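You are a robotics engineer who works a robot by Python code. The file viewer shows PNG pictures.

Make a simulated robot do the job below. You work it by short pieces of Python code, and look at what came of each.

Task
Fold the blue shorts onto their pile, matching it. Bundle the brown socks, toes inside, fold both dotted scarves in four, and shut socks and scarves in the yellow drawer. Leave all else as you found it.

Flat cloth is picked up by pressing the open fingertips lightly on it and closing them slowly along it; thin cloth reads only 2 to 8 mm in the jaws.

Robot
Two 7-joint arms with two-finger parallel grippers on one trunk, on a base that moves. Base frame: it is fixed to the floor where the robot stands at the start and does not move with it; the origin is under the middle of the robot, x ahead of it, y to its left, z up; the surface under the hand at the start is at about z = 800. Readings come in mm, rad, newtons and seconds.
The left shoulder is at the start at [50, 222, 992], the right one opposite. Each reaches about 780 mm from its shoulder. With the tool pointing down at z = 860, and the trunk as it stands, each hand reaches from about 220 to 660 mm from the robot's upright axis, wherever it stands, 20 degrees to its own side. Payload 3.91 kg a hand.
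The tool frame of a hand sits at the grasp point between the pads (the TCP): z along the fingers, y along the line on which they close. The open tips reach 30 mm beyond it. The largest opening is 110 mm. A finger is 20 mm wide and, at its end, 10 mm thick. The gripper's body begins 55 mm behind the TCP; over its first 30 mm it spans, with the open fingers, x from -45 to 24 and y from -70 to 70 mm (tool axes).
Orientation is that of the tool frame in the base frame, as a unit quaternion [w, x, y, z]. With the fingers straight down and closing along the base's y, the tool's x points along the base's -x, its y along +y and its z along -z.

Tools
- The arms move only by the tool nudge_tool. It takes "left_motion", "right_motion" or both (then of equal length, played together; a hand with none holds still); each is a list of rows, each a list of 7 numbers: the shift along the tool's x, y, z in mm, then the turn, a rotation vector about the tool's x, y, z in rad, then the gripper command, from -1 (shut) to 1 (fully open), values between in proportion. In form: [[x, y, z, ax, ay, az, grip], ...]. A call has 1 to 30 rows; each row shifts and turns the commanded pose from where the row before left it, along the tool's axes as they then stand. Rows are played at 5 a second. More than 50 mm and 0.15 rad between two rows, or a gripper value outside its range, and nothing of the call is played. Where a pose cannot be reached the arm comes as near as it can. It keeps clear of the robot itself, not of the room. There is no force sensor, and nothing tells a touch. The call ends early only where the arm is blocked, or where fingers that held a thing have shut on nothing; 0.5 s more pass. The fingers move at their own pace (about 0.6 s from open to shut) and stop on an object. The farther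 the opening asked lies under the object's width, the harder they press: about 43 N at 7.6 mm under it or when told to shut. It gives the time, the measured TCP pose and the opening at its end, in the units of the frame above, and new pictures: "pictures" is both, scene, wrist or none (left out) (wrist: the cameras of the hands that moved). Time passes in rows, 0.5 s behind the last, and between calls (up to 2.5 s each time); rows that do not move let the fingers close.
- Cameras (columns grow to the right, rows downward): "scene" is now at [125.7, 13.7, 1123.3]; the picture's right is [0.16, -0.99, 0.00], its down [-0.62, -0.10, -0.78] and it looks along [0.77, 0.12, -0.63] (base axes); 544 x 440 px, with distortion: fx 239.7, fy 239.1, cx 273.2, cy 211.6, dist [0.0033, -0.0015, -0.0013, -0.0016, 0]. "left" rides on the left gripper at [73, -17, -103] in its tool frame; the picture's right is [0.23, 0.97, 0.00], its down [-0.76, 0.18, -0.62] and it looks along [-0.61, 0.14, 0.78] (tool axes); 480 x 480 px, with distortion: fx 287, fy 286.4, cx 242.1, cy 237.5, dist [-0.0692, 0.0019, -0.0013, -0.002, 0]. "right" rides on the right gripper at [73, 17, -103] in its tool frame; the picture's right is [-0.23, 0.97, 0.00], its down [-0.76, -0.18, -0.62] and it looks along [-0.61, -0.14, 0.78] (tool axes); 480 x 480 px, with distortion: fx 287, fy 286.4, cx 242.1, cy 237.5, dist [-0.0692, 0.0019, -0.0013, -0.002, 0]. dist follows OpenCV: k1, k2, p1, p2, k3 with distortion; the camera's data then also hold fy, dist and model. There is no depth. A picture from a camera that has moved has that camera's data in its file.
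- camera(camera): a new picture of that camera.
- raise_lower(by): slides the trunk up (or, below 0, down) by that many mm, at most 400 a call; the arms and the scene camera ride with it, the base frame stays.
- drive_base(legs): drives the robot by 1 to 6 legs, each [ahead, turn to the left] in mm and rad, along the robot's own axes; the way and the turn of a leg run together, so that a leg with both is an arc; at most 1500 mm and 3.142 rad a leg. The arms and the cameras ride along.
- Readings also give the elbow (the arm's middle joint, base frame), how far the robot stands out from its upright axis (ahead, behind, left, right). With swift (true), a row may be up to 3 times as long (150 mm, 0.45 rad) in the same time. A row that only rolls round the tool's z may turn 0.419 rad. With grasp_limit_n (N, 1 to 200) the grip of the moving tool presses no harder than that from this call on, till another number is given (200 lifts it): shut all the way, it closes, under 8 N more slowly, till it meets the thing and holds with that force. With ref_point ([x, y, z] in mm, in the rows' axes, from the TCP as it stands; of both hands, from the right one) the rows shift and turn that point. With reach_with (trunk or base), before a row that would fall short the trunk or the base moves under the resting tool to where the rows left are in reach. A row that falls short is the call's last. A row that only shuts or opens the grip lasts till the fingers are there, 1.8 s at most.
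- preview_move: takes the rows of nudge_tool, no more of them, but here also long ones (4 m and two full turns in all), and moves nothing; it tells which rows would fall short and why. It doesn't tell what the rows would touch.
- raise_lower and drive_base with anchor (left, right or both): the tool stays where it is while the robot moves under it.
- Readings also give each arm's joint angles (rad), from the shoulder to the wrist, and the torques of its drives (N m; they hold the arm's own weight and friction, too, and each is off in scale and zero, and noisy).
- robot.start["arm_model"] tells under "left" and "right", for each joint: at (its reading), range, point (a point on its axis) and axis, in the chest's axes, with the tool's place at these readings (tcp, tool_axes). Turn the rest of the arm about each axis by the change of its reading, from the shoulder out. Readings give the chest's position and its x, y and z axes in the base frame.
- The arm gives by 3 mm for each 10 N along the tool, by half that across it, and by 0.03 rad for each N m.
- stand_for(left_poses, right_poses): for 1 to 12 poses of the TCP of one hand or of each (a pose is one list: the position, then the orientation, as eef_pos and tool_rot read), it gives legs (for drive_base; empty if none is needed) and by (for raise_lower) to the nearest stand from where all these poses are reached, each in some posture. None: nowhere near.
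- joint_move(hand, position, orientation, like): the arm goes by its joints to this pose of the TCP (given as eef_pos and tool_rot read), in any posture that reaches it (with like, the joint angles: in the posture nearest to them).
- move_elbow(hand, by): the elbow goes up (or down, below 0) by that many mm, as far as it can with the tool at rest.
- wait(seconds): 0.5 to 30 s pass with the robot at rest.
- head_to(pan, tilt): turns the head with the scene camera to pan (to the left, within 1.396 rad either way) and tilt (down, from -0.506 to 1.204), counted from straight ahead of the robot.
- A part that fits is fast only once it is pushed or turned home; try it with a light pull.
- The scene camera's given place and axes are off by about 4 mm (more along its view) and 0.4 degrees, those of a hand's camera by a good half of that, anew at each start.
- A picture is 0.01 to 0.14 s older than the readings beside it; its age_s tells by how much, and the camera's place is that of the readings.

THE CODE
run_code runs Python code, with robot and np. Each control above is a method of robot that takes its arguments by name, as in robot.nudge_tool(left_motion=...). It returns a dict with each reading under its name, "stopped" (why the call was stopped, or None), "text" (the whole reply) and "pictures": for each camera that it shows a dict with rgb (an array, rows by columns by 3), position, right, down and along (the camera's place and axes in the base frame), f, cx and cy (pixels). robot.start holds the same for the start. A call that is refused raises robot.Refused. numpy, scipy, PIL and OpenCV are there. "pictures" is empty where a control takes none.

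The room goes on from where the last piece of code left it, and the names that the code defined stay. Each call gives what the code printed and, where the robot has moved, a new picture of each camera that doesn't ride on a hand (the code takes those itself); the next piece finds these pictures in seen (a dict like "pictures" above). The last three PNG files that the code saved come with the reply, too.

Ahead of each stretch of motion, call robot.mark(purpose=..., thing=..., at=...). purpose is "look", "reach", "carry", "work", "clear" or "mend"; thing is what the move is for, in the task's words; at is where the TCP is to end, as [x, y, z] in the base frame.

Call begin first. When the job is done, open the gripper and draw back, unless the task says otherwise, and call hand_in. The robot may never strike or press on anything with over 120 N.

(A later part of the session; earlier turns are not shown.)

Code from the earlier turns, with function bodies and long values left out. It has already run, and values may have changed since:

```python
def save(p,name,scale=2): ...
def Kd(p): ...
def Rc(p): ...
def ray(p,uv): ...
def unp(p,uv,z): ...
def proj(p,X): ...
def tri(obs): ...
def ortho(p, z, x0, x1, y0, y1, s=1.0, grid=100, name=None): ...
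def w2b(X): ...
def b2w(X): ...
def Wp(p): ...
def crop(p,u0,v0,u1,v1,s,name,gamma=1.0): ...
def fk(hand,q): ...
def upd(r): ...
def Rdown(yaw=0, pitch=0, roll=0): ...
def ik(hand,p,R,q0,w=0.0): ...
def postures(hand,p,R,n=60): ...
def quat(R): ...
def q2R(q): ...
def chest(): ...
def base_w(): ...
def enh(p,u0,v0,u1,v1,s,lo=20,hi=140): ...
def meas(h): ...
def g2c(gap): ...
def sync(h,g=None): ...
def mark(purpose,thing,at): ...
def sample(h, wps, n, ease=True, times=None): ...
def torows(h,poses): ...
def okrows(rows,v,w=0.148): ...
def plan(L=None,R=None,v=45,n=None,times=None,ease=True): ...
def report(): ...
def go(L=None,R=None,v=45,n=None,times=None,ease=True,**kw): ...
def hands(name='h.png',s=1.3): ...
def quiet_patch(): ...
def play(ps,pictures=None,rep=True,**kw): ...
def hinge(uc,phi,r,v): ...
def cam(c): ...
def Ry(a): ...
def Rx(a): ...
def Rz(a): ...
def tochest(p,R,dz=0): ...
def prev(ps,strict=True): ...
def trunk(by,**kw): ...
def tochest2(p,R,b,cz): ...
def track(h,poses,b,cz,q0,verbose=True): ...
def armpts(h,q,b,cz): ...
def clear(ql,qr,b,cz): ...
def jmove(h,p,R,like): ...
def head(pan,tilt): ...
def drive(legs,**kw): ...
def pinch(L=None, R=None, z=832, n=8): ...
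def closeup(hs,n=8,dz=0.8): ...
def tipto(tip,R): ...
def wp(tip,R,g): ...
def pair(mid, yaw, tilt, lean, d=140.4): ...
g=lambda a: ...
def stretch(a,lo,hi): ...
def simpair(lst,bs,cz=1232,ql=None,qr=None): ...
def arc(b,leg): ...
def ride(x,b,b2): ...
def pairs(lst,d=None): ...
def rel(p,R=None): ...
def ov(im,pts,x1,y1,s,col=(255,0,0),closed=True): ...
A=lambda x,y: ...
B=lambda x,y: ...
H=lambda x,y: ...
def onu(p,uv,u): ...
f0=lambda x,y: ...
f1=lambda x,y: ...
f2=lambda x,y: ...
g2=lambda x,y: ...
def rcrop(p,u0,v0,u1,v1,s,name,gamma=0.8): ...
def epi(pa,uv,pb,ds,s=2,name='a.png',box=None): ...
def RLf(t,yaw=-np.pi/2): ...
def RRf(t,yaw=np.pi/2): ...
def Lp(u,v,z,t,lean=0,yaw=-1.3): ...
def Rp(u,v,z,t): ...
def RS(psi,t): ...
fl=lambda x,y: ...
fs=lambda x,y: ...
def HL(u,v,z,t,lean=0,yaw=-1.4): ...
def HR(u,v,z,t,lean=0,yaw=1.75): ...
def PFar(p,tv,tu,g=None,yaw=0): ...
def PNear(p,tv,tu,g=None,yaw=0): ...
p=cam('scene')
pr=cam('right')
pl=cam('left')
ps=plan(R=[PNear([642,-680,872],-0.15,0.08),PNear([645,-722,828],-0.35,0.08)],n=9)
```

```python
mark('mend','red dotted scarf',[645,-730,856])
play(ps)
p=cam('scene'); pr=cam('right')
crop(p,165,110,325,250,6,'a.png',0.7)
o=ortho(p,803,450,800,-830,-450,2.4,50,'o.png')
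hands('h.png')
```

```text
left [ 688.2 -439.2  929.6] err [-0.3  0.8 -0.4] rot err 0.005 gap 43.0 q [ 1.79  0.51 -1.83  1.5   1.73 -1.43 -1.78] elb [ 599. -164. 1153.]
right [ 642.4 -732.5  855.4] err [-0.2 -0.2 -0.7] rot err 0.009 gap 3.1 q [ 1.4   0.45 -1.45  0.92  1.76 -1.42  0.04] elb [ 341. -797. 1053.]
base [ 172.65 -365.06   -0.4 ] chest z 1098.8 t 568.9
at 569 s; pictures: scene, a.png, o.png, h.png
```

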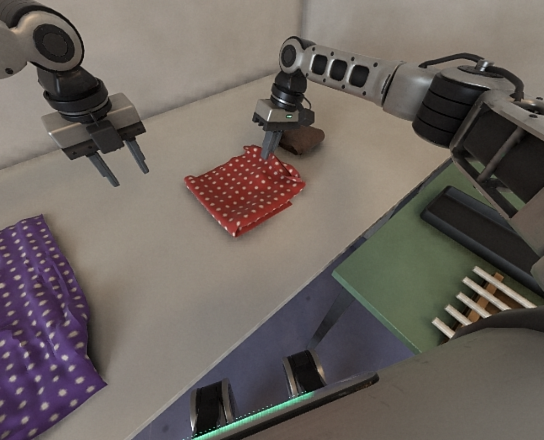

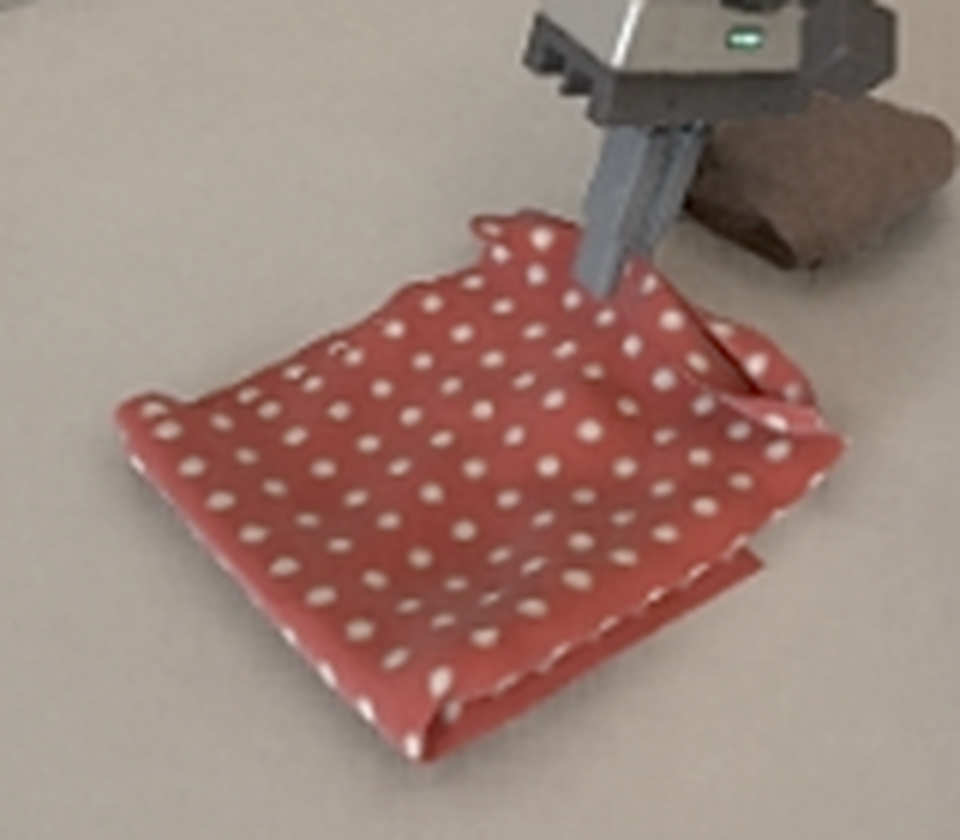

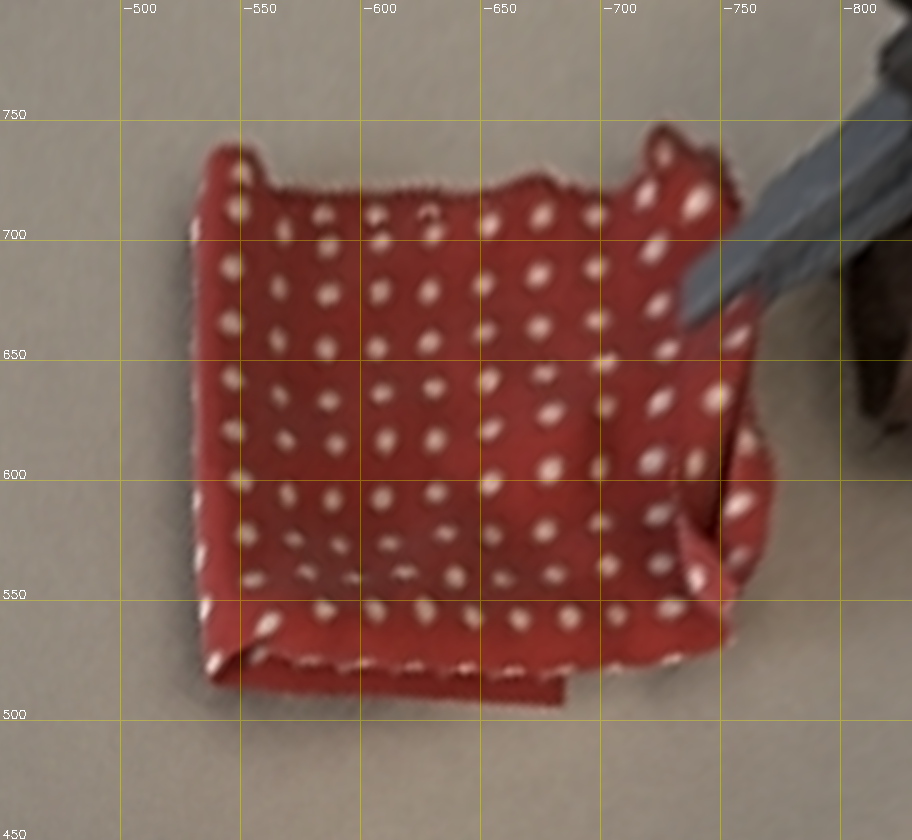

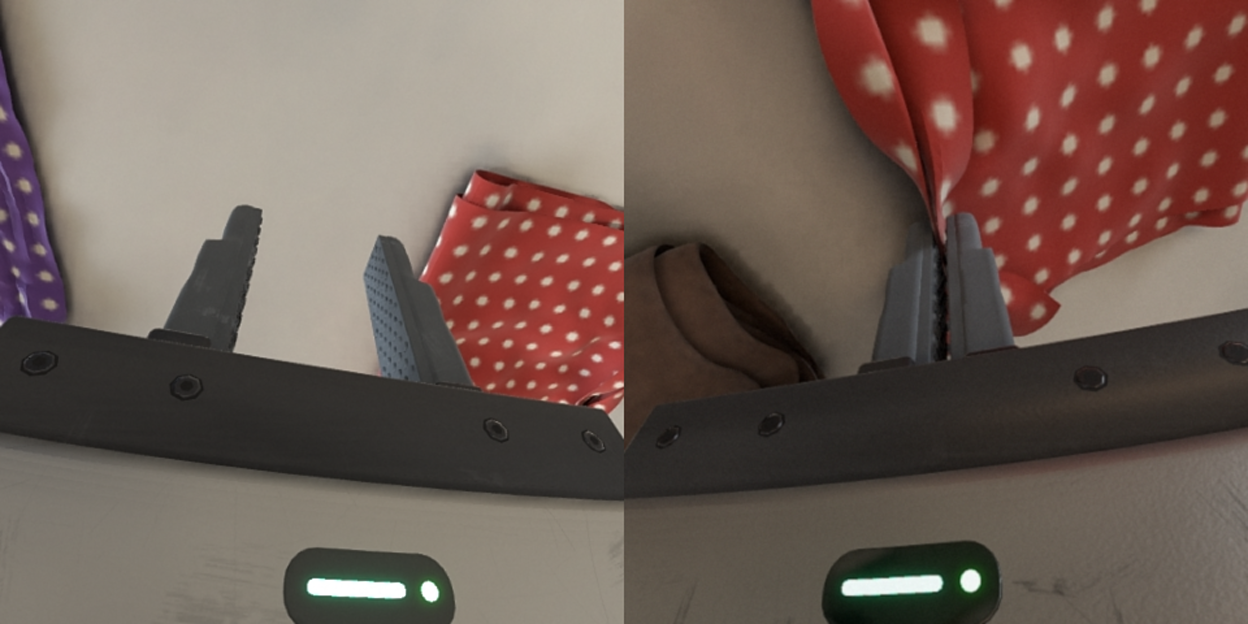

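```python
def G(t,g): return (t[0],t[1],g)
print(HL(618,-590,830,0.0,0.1,-1.54)[1][:,2], HR(618,-700,830,0.0,0.1,1.6)[1][:,2], HR(618,-700,830,0.0,0.1,1.6)[1][:,0])
Lw=[G(HL(680,-450,895,0.04,0.0,-2.6),60),G(HL(640,-530,870,0.02,0.0,-1.9),95),G(HL(618,-590,830,0.0,0.0,-1.54),95)]
Rw=[G(PNear([645,-726,826],-0.35,0.08),26),G(PNear([645,-752,862],-0.3,0.06),40),G(HR(625,-745,875,0.0,0.0,1.6),108)]
ps=plan(L=Lw,R=Rw,times=[4,9,20])
print(prev(ps))
```

```text
[ 0.   0.1 -1. ] [ 0.   0.1 -1. ] [ 0.03 -0.99 -0.1 ]
22 rows: every row is in reach
True
at 569 s; pictures: scene
```

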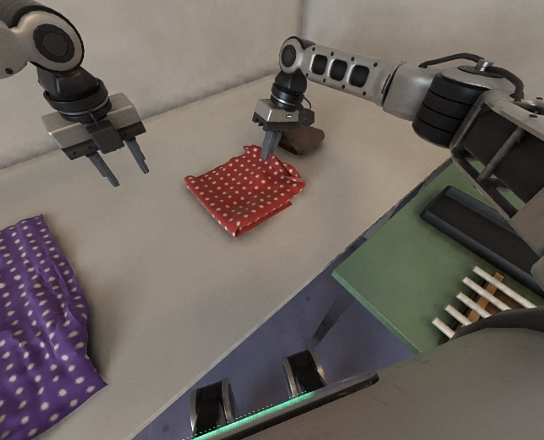

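```python
Lw[-1]=G(HL(618,-590,830,0.0,-0.05,-1.54),95)
Rw[-1]=G(HR(622,-750,872,0.0,0.05,1.6),108)
ps=plan(L=Lw,R=Rw,times=[4,9,20])
if prev(ps):
    mark('mend','red dotted scarf',[618,-590,860])
    play(ps)
    p=cam('scene')
    crop(p,165,110,325,250,6,'a.png',0.7)
    hands('h.png')
```

```text
22 rows: every row is in reach
left [ 618.3 -588.   860.2] err [0.3 0.5 0.2] rot err 0.005 gap 95.2 q [ 1.65  0.04 -1.87  1.18  1.76 -1.28 -0.04] elb [ 577. -300. 1116.]
right [ 622.7 -752.   901.5] err [ 0.7 -0.5 -0.5] rot err 0.008 gap 106.4 q [ 1.53  0.48 -1.52  1.09  1.57 -1.58 -1.39] elb [ 339. -803. 1089.]
base [ 172.65 -365.06   -0.4 ] chest z 1099.6 t 573.9
at 574 s; pictures: scene, a.png, h.png
```

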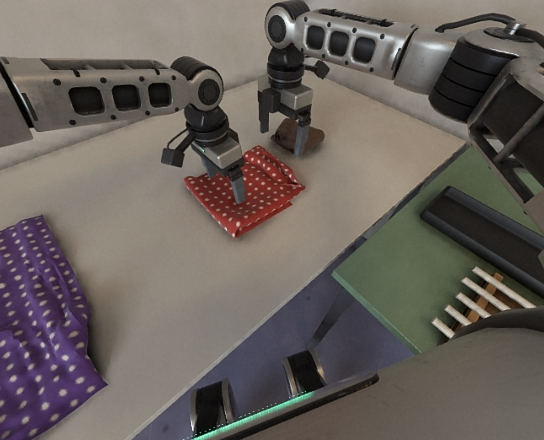

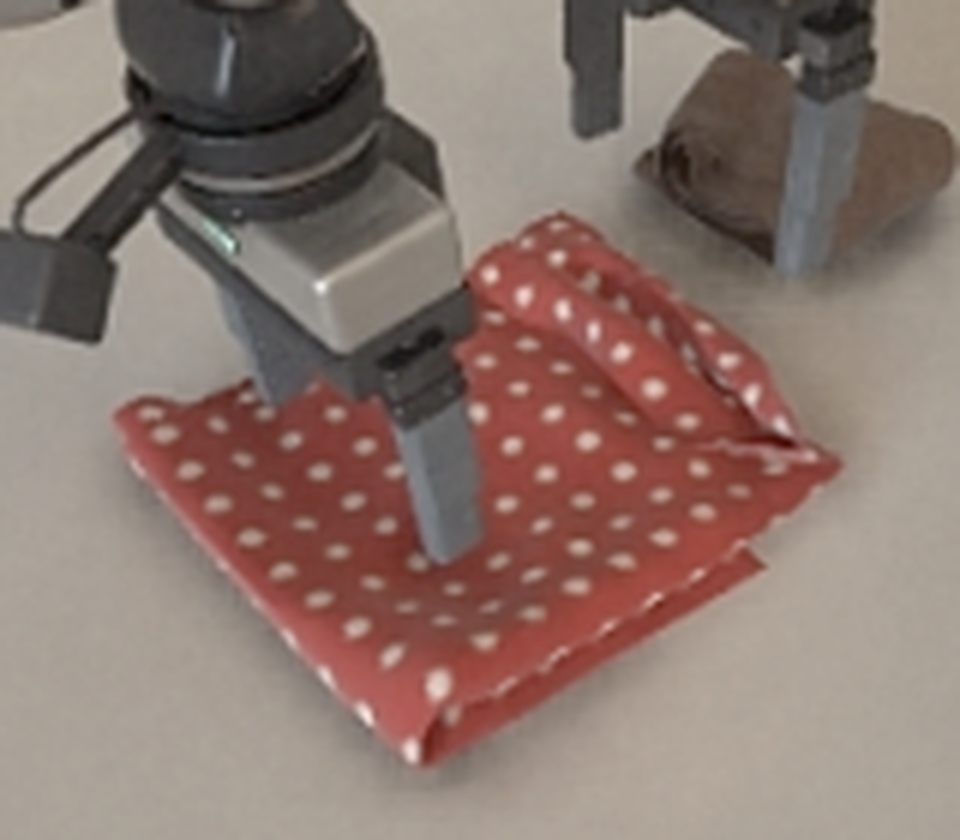

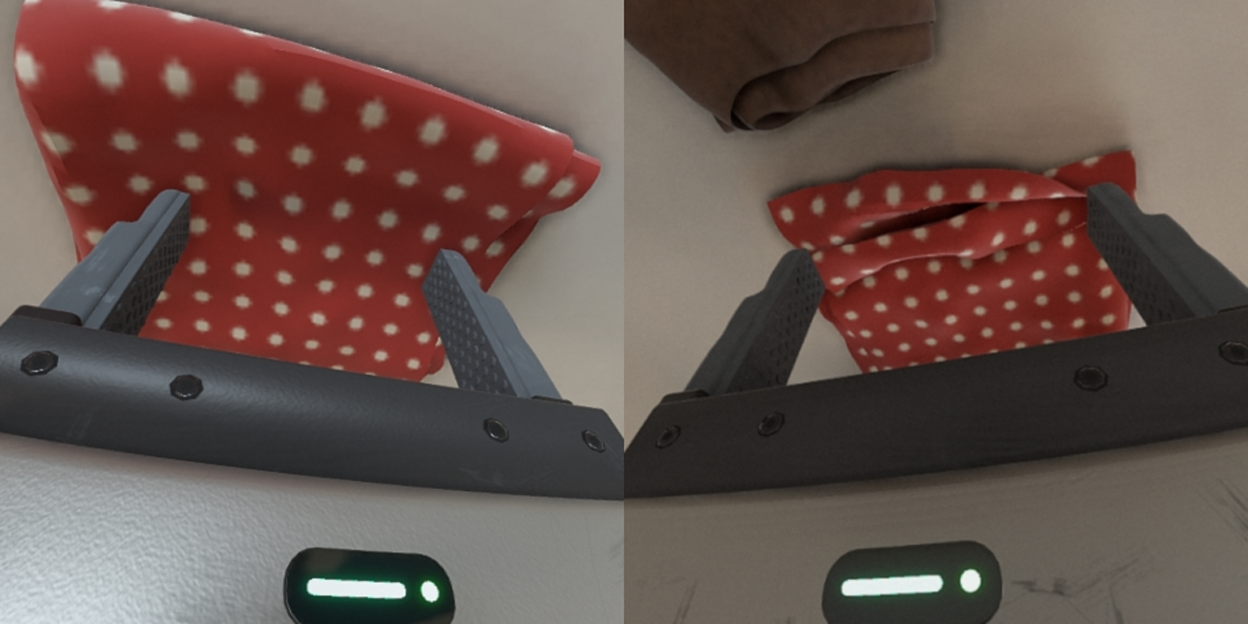

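```python
mark('work','red dotted scarf',[618,-520,834])
Lw=[HL(618,-590,804,0.0,-0.05,-1.54),HL(618,-590,803.5,0.0,-0.05,-1.54),HL(618,-522,803.5,0.0,-0.05,-1.54)]
ps=plan(L=Lw,times=[4,5,14])
if prev(ps):
    play(ps)
    p=cam('scene'); pr=cam('right')
    crop(p,145,110,325,260,6,'a.png',0.7)
    o=ortho(p,803,450,800,-830,-430,2.4,50,'o.png')
    hands('h.png')
```

```text
3 rows: every row is in reach
left [ 617.4 -520.1  833.9] err [-0.6  0.4  0.4] rot err 0.005 gap 95.2 q [ 1.66  0.26 -1.95  1.47  1.7  -1.18  0.03] elb [ 598. -237. 1118.]
right [ 622.6 -752.   901.3] err [ 0.6 -0.5 -0.7] rot err 0.006 gap 106.4 q [ 1.53  0.47 -1.52  1.09  1.57 -1.58 -1.38] elb [ 339. -803. 1088.]
base [ 172.63 -364.96   -0.4 ] chest z 1098.4 t 575.0
at 575 s; pictures: scene, a.png, o.png, h.png
```

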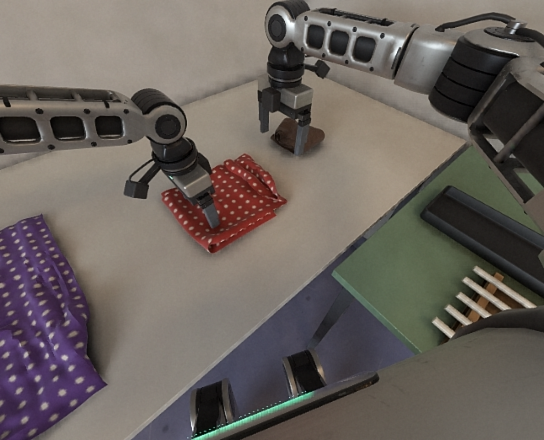

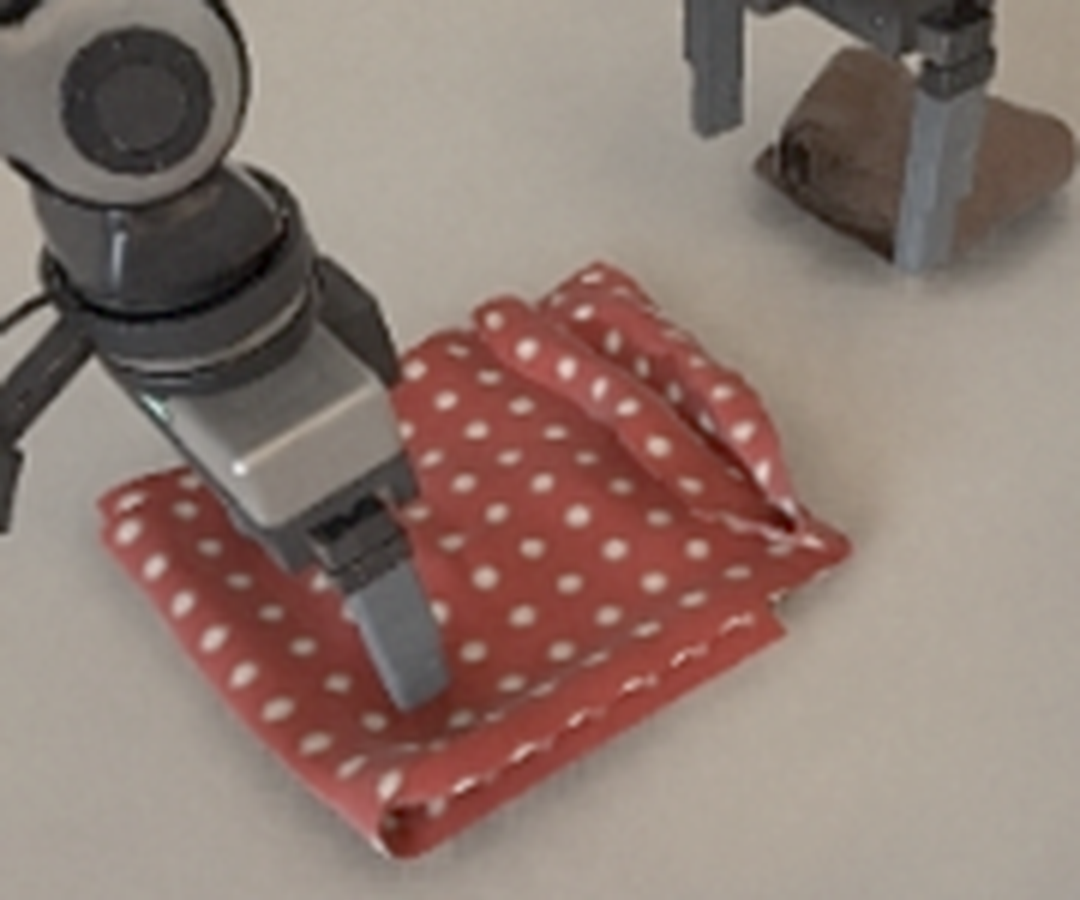

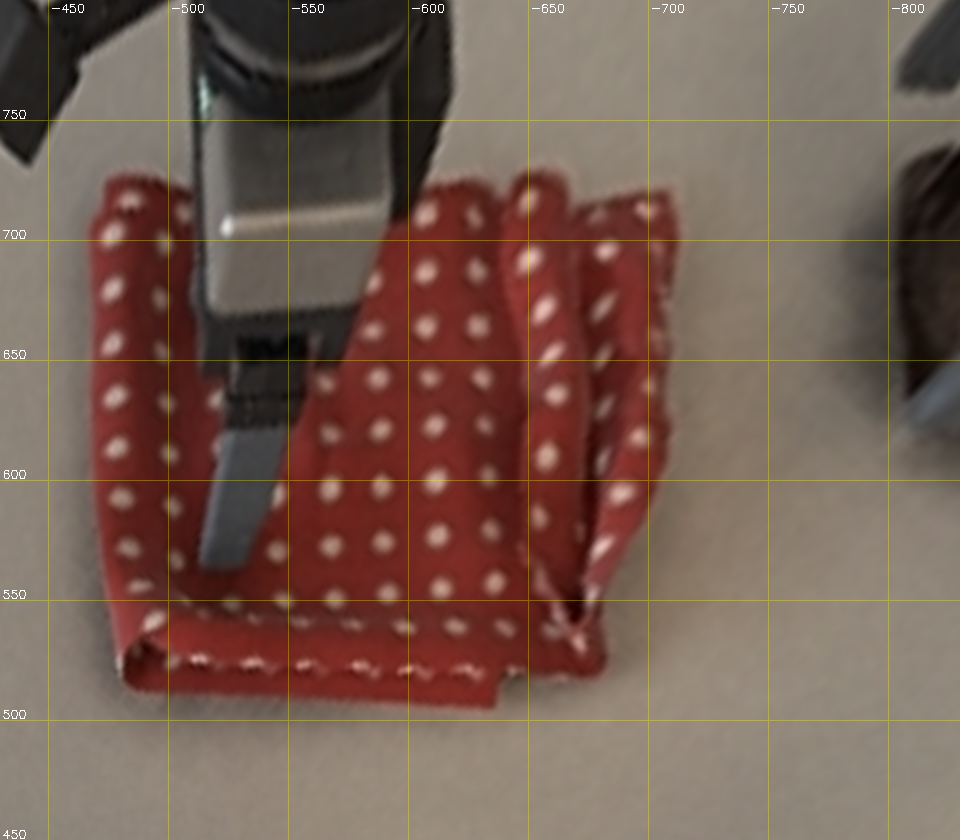

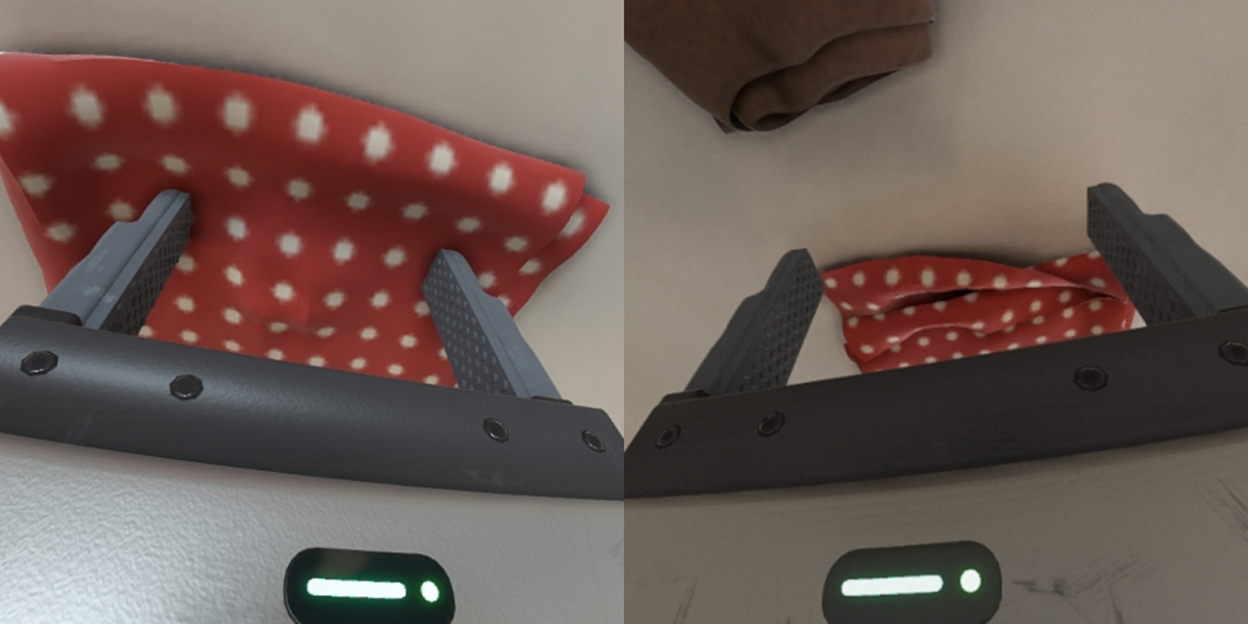

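```python
mark('work','red dotted scarf',[628,-699,834])
Rw=[HR(626,-660,868,0.0,0.2,1.58),HR(628,-606,840,0.0,0.3,1.58),HR(628,-603,808,0.0,0.3,1.58)]
ps=plan(R=Rw,n=12)
print(prev(ps))
play(ps)
p=cam('scene')
crop(p,145,110,325,260,6,'a.png',0.7)
hands('h.png')
```

```text
12 rows: every row is in reach
True
left [ 617.6 -520.4  833.9] err [-0.4  0.1  0.4] rot err 0.005 gap 95.2 q [ 1.66  0.26 -1.95  1.47  1.7  -1.18  0.03] elb [ 597. -239. 1117.]
right [ 627.9 -612.6  835.5] err [-0.1 -0.8 -1.2] rot err 0.009 gap 106.4 q [ 1.36  0.34 -1.5   1.18  1.67 -1.39 -1.18] elb [ 361. -772. 1041.]
base [ 172.63 -364.96   -0.4 ] chest z 1098.0 t 578.0
at 578 s; pictures: scene, a.png, h.png
```

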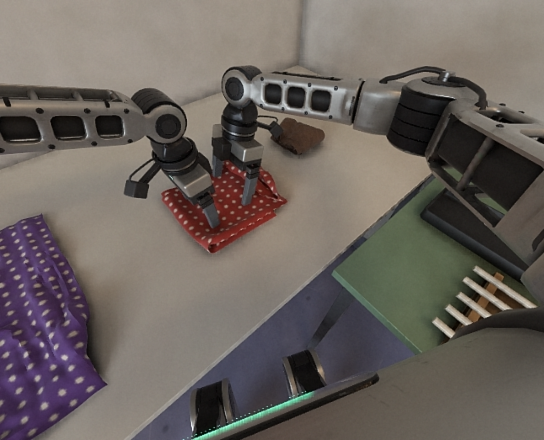

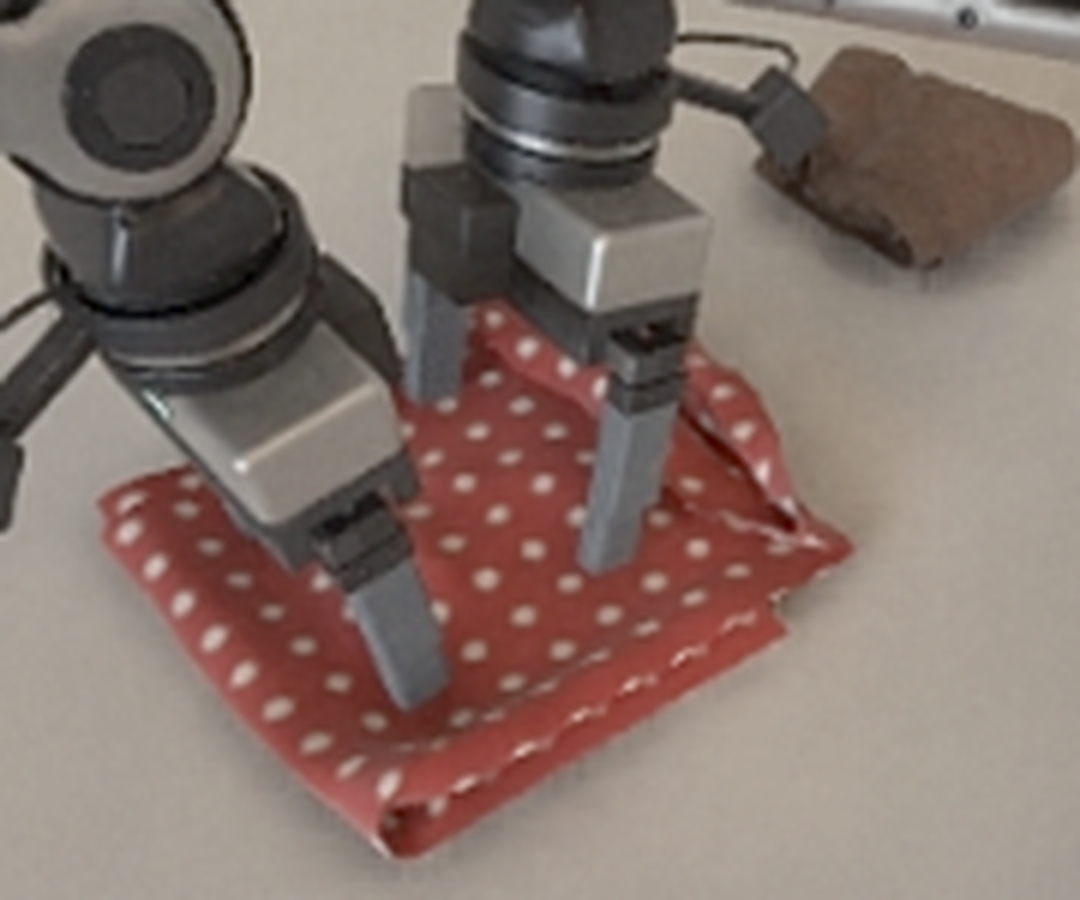

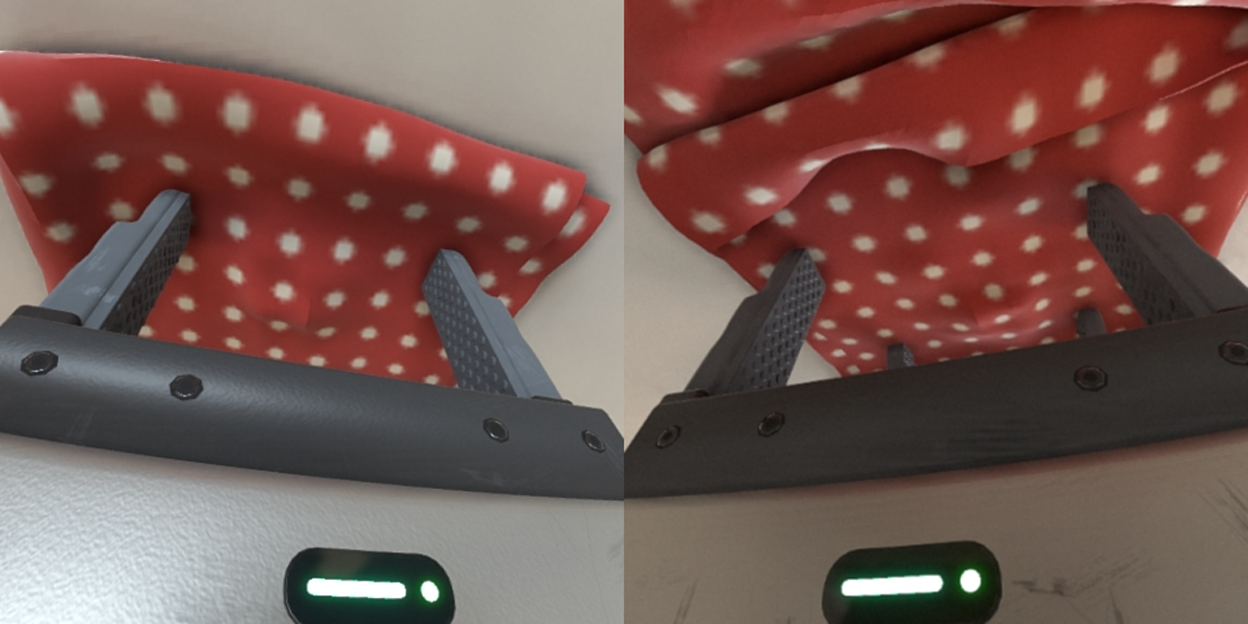

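```python
Lw=[HL(618,-522,800.5,0.0,-0.05,-1.54),HL(618,-522,800.5,0.0,-0.05,-1.54)]
Rw=[HR(628,-606,808.5,0.0,0.3,1.58),HR(628,-692,807,0.0,0.3,1.58)]
ps=plan(L=Lw,R=Rw,times=[3,13],n=13)
if prev(ps):
    play(ps)
    p=cam('scene')
    crop(p,145,110,325,260,6,'a.png',0.7)
    o=ortho(p,803,450,800,-830,-430,2.4,50,'o.png')
    hands('h.png')
```

```text
13 rows: every row is in reach
left [ 617.7 -520.5  833.1] err [-0.3 -0.   2.6] rot err 0.005 gap 95.2 q [ 1.66  0.26 -1.95  1.47  1.7  -1.18  0.03] elb [ 597. -239. 1117.]
right [ 627.2 -701.2  835. ] err [-0.8 -0.3 -0.7] rot err 0.010 gap 106.4 q [ 1.36  0.43 -1.45  1.02  1.68 -1.45 -1.42] elb [ 344. -791. 1041.]
base [ 172.65 -365.06   -0.4 ] chest z 1098.0 t 581.0
at 581 s; pictures: scene, a.png, o.png, h.png
```

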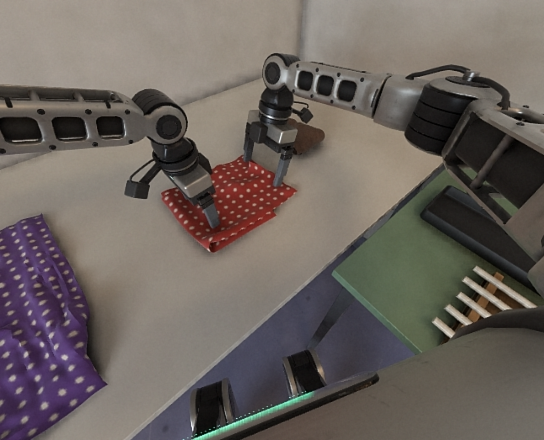

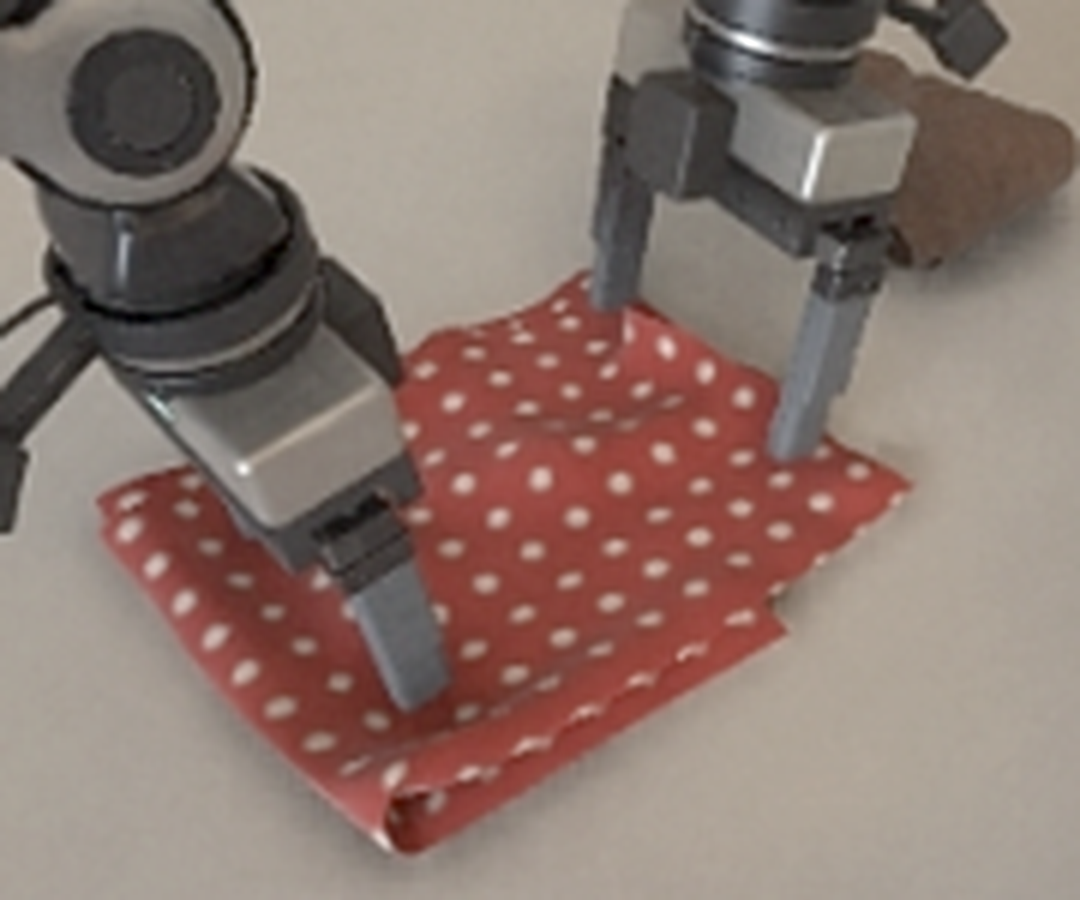

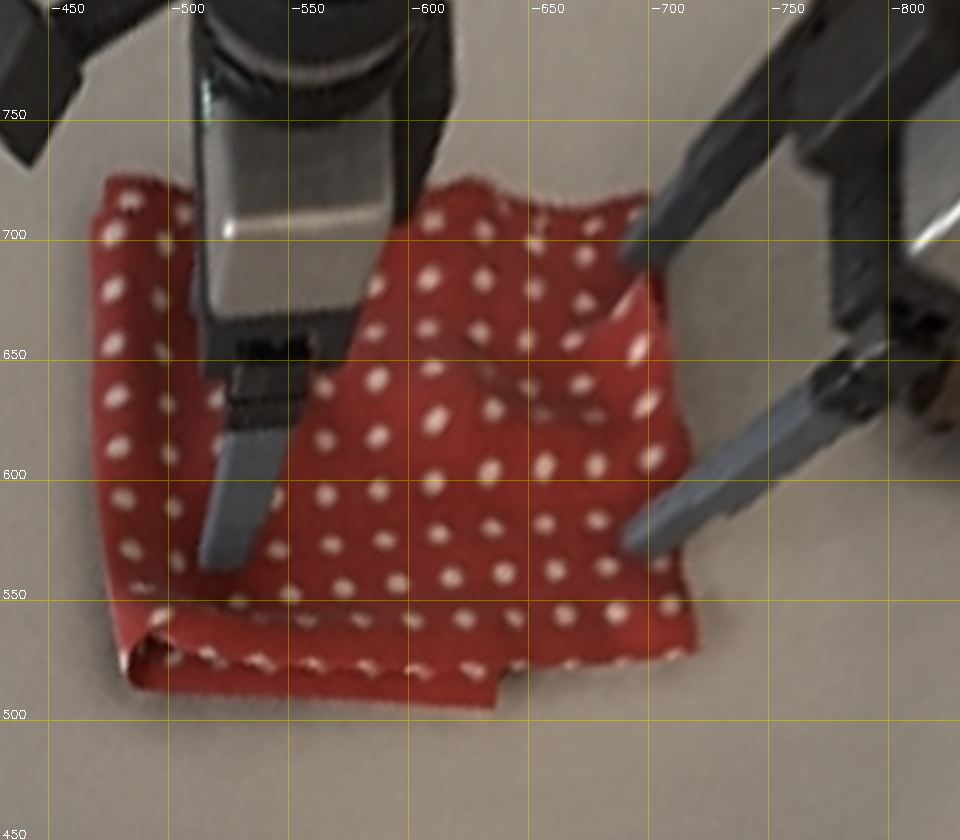

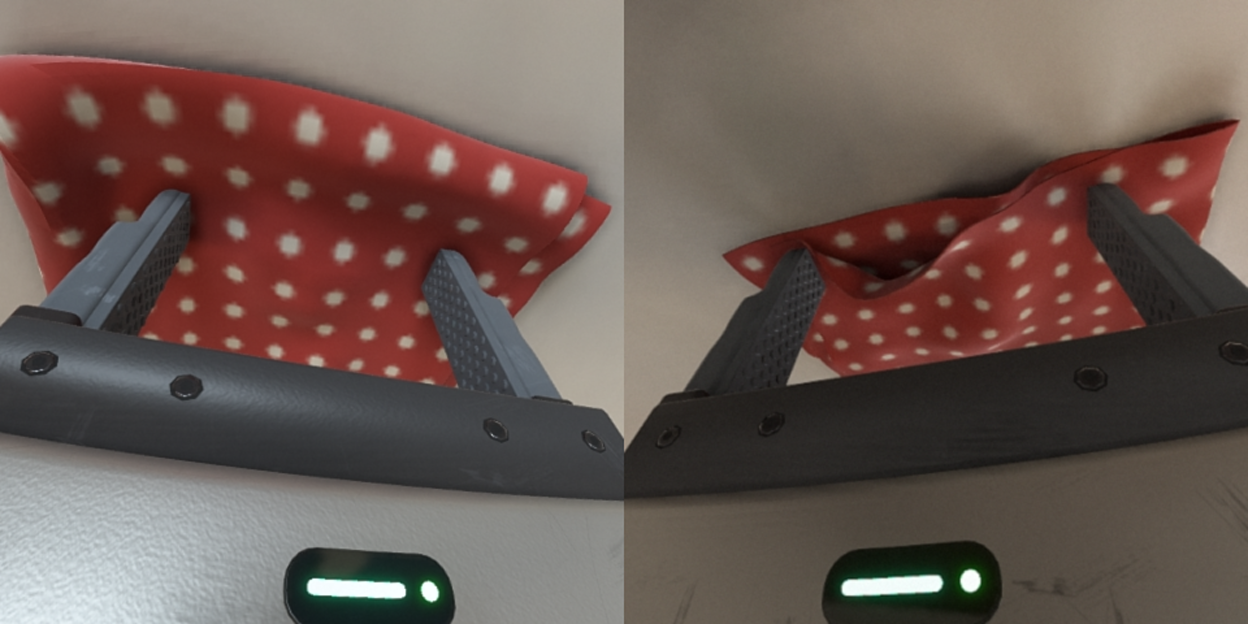

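```python
mark('work','red dotted scarf',[628,-615,833])
Lw=[HL(618,-522,801,0.0,-0.08,-1.54),HL(618,-522,801.5,0.0,-0.15,-1.54),HL(618,-522,801.5,0.0,-0.15,-1.54),HL(618,-522,801.5,0.0,-0.15,-1.54)]
Rw=[HR(628,-691,803.5,0.0,0.15,1.58),HR(628,-640,803.8,0.0,0.15,1.58),HR(628,-610,805.0,0.0,0.15,1.58),HR(628,-610,801.5,0.0,0.15,1.58)]
ps=plan(L=Lw,R=Rw,times=[3,9,13,15],n=15)
if prev(ps):
    play(ps)
    p=cam('scene')
    crop(p,145,110,325,260,6,'a.png',0.7)
    o=ortho(p,803,450,800,-830,-430,2.4,50,'o.png')
    hands('h.png')
```

```text
15 rows: every row is in reach
left [ 617.6 -517.4  833.7] err [-0.4  0.2  2.5] rot err 0.005 gap 95.2 q [ 1.65  0.34 -1.94  1.55  1.65 -1.08  0.05] elb [ 601. -216. 1114.]
right [ 627.5 -614.8  833.4] err [-0.5 -0.3  2.2] rot err 0.005 gap 106.4 q [ 1.39  0.3  -1.53  1.2   1.54 -1.42 -1.09] elb [ 368. -764. 1047.]
base [ 172.65 -365.06   -0.4 ] chest z 1099.2 t 584.4
at 585 s; pictures: scene, a.png, o.png, h.png
```

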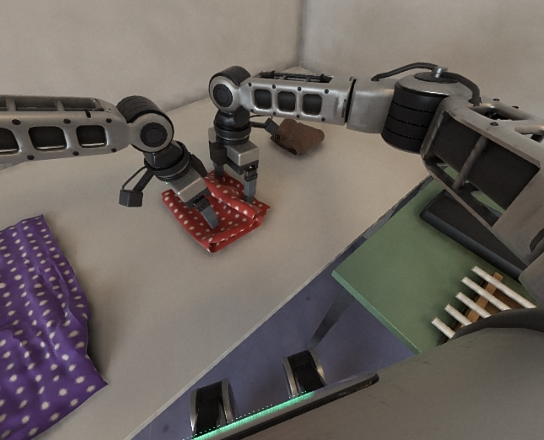

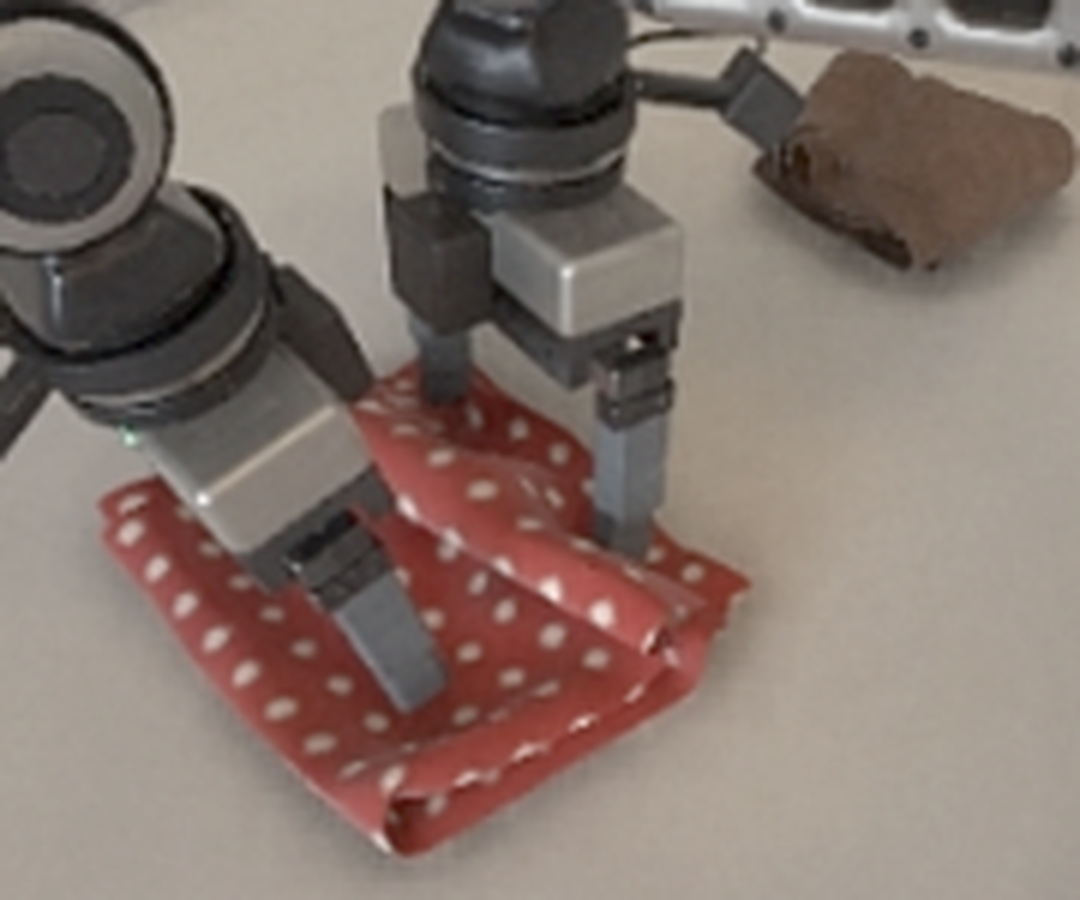

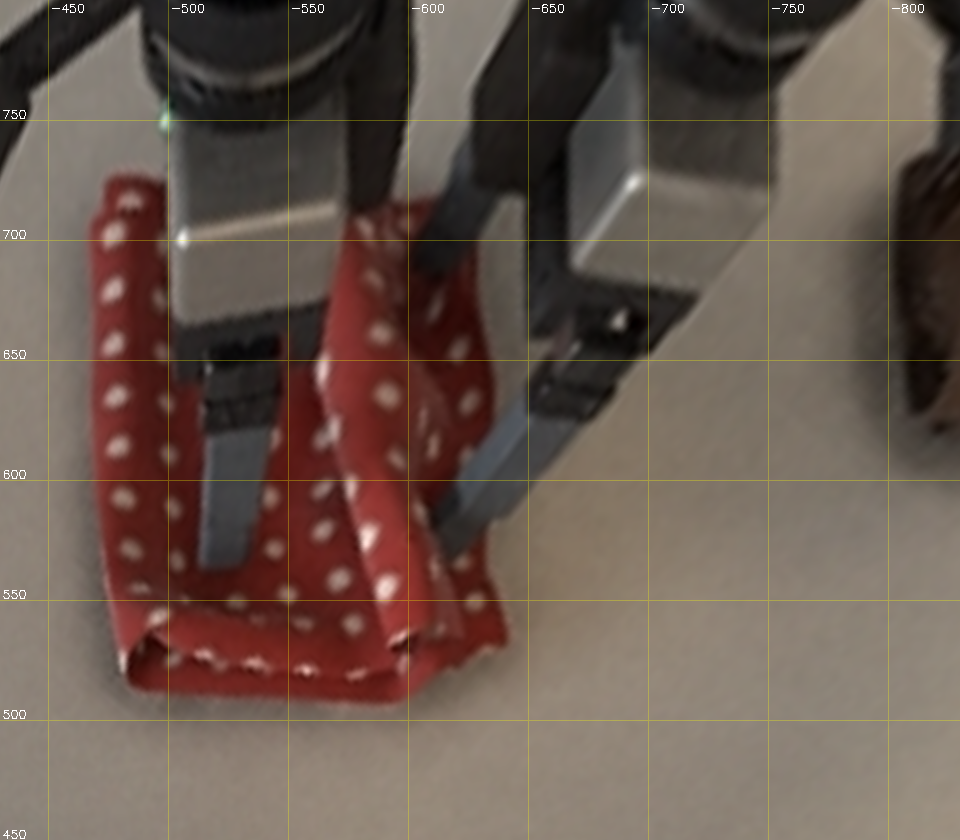

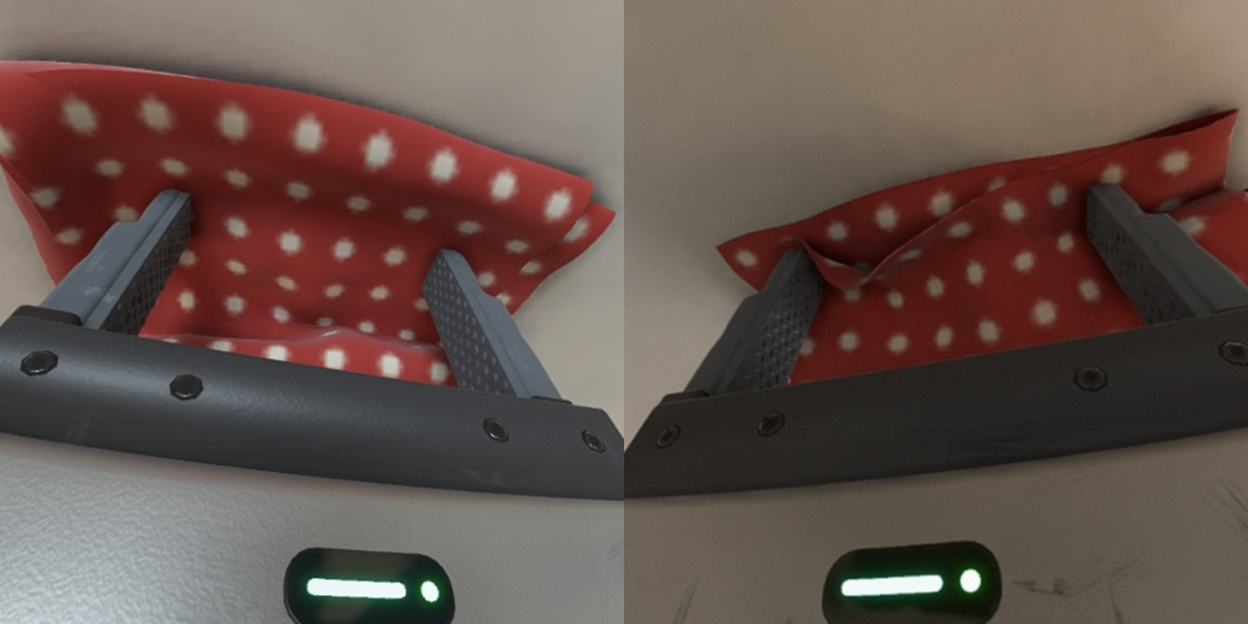

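```python
imgs=[cam('scene') for i in range(4)]
pm=dict(imgs[0]); pm['rgb']=np.mean([i['rgb'].astype(float) for i in imgs],0).astype(np.uint8)
crop(pm,225,190,285,240,16,'a.png',0.6)
pr=cam('right'); crop(pr,330,60,480,260,5,'b.png',0.6)
```

```text
at 585 s; pictures: a.png, b.png
```

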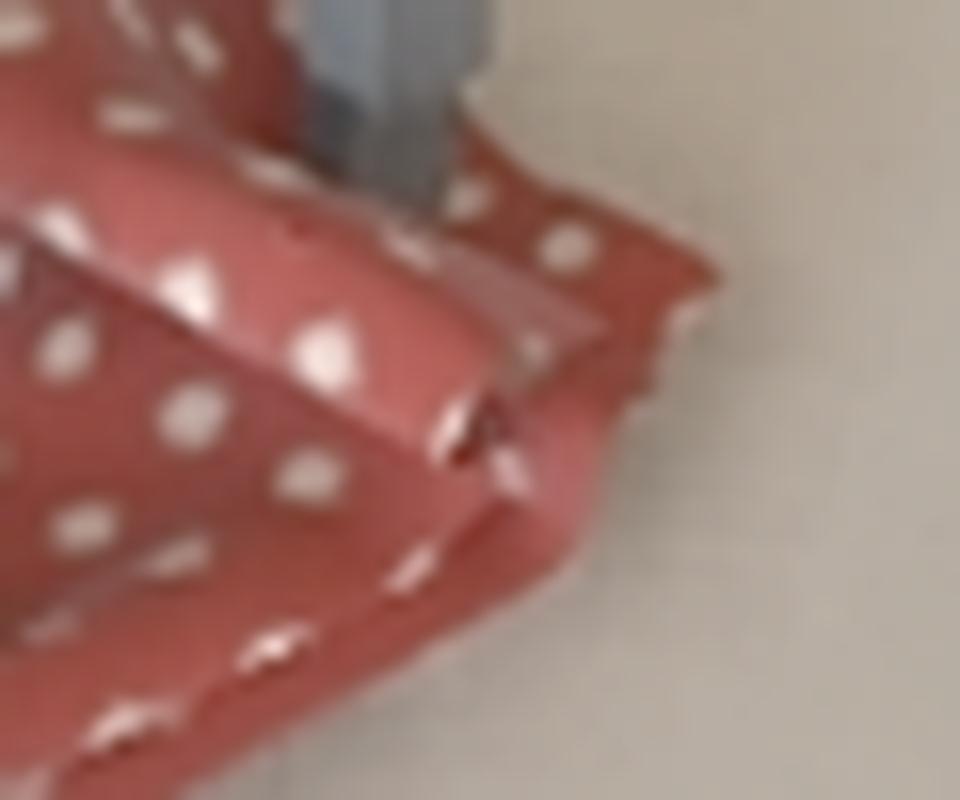

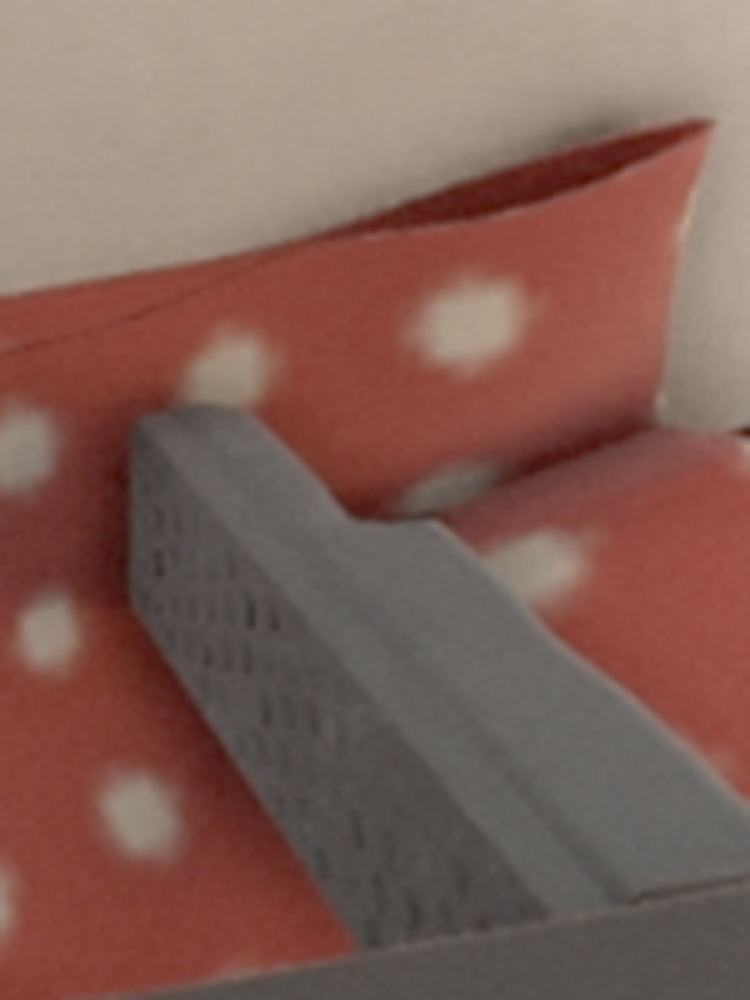

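```python
mark('work','red dotted scarf',[618,-475,835])
Lw=[HL(618,-521,805.3,0.0,-0.15,-1.54),HL(618,-480,805.3,0.0,-0.12,-1.54)]
ps=plan(L=Lw,times=[2,9],n=9)
if prev(ps):
    play(ps)
    p=cam('scene')
    crop(p,135,130,305,270,6,'a.png',0.7)
    o=ortho(p,803,450,800,-780,-380,2.4,50,'o.png')
    hands('h.png')
```

```text
9 rows: every row is in reach
left [ 617.2 -475.8  835.6] err [-0.8  0.6  0.5] rot err 0.004 gap 95.2 q [ 1.69  0.45 -1.97  1.67  1.64 -1.09  0.05] elb [ 602. -182. 1124.]
right [ 627.8 -614.5  833.3] err [-0.2 -0.   2.1] rot err 0.005 gap 106.4 q [ 1.39  0.3  -1.53  1.2   1.54 -1.42 -1.09] elb [ 368. -764. 1047.]
base [ 172.65 -365.06   -0.4 ] chest z 1099.8 t 586.7
at 587 s; pictures: scene, a.png, o.png, h.png
```

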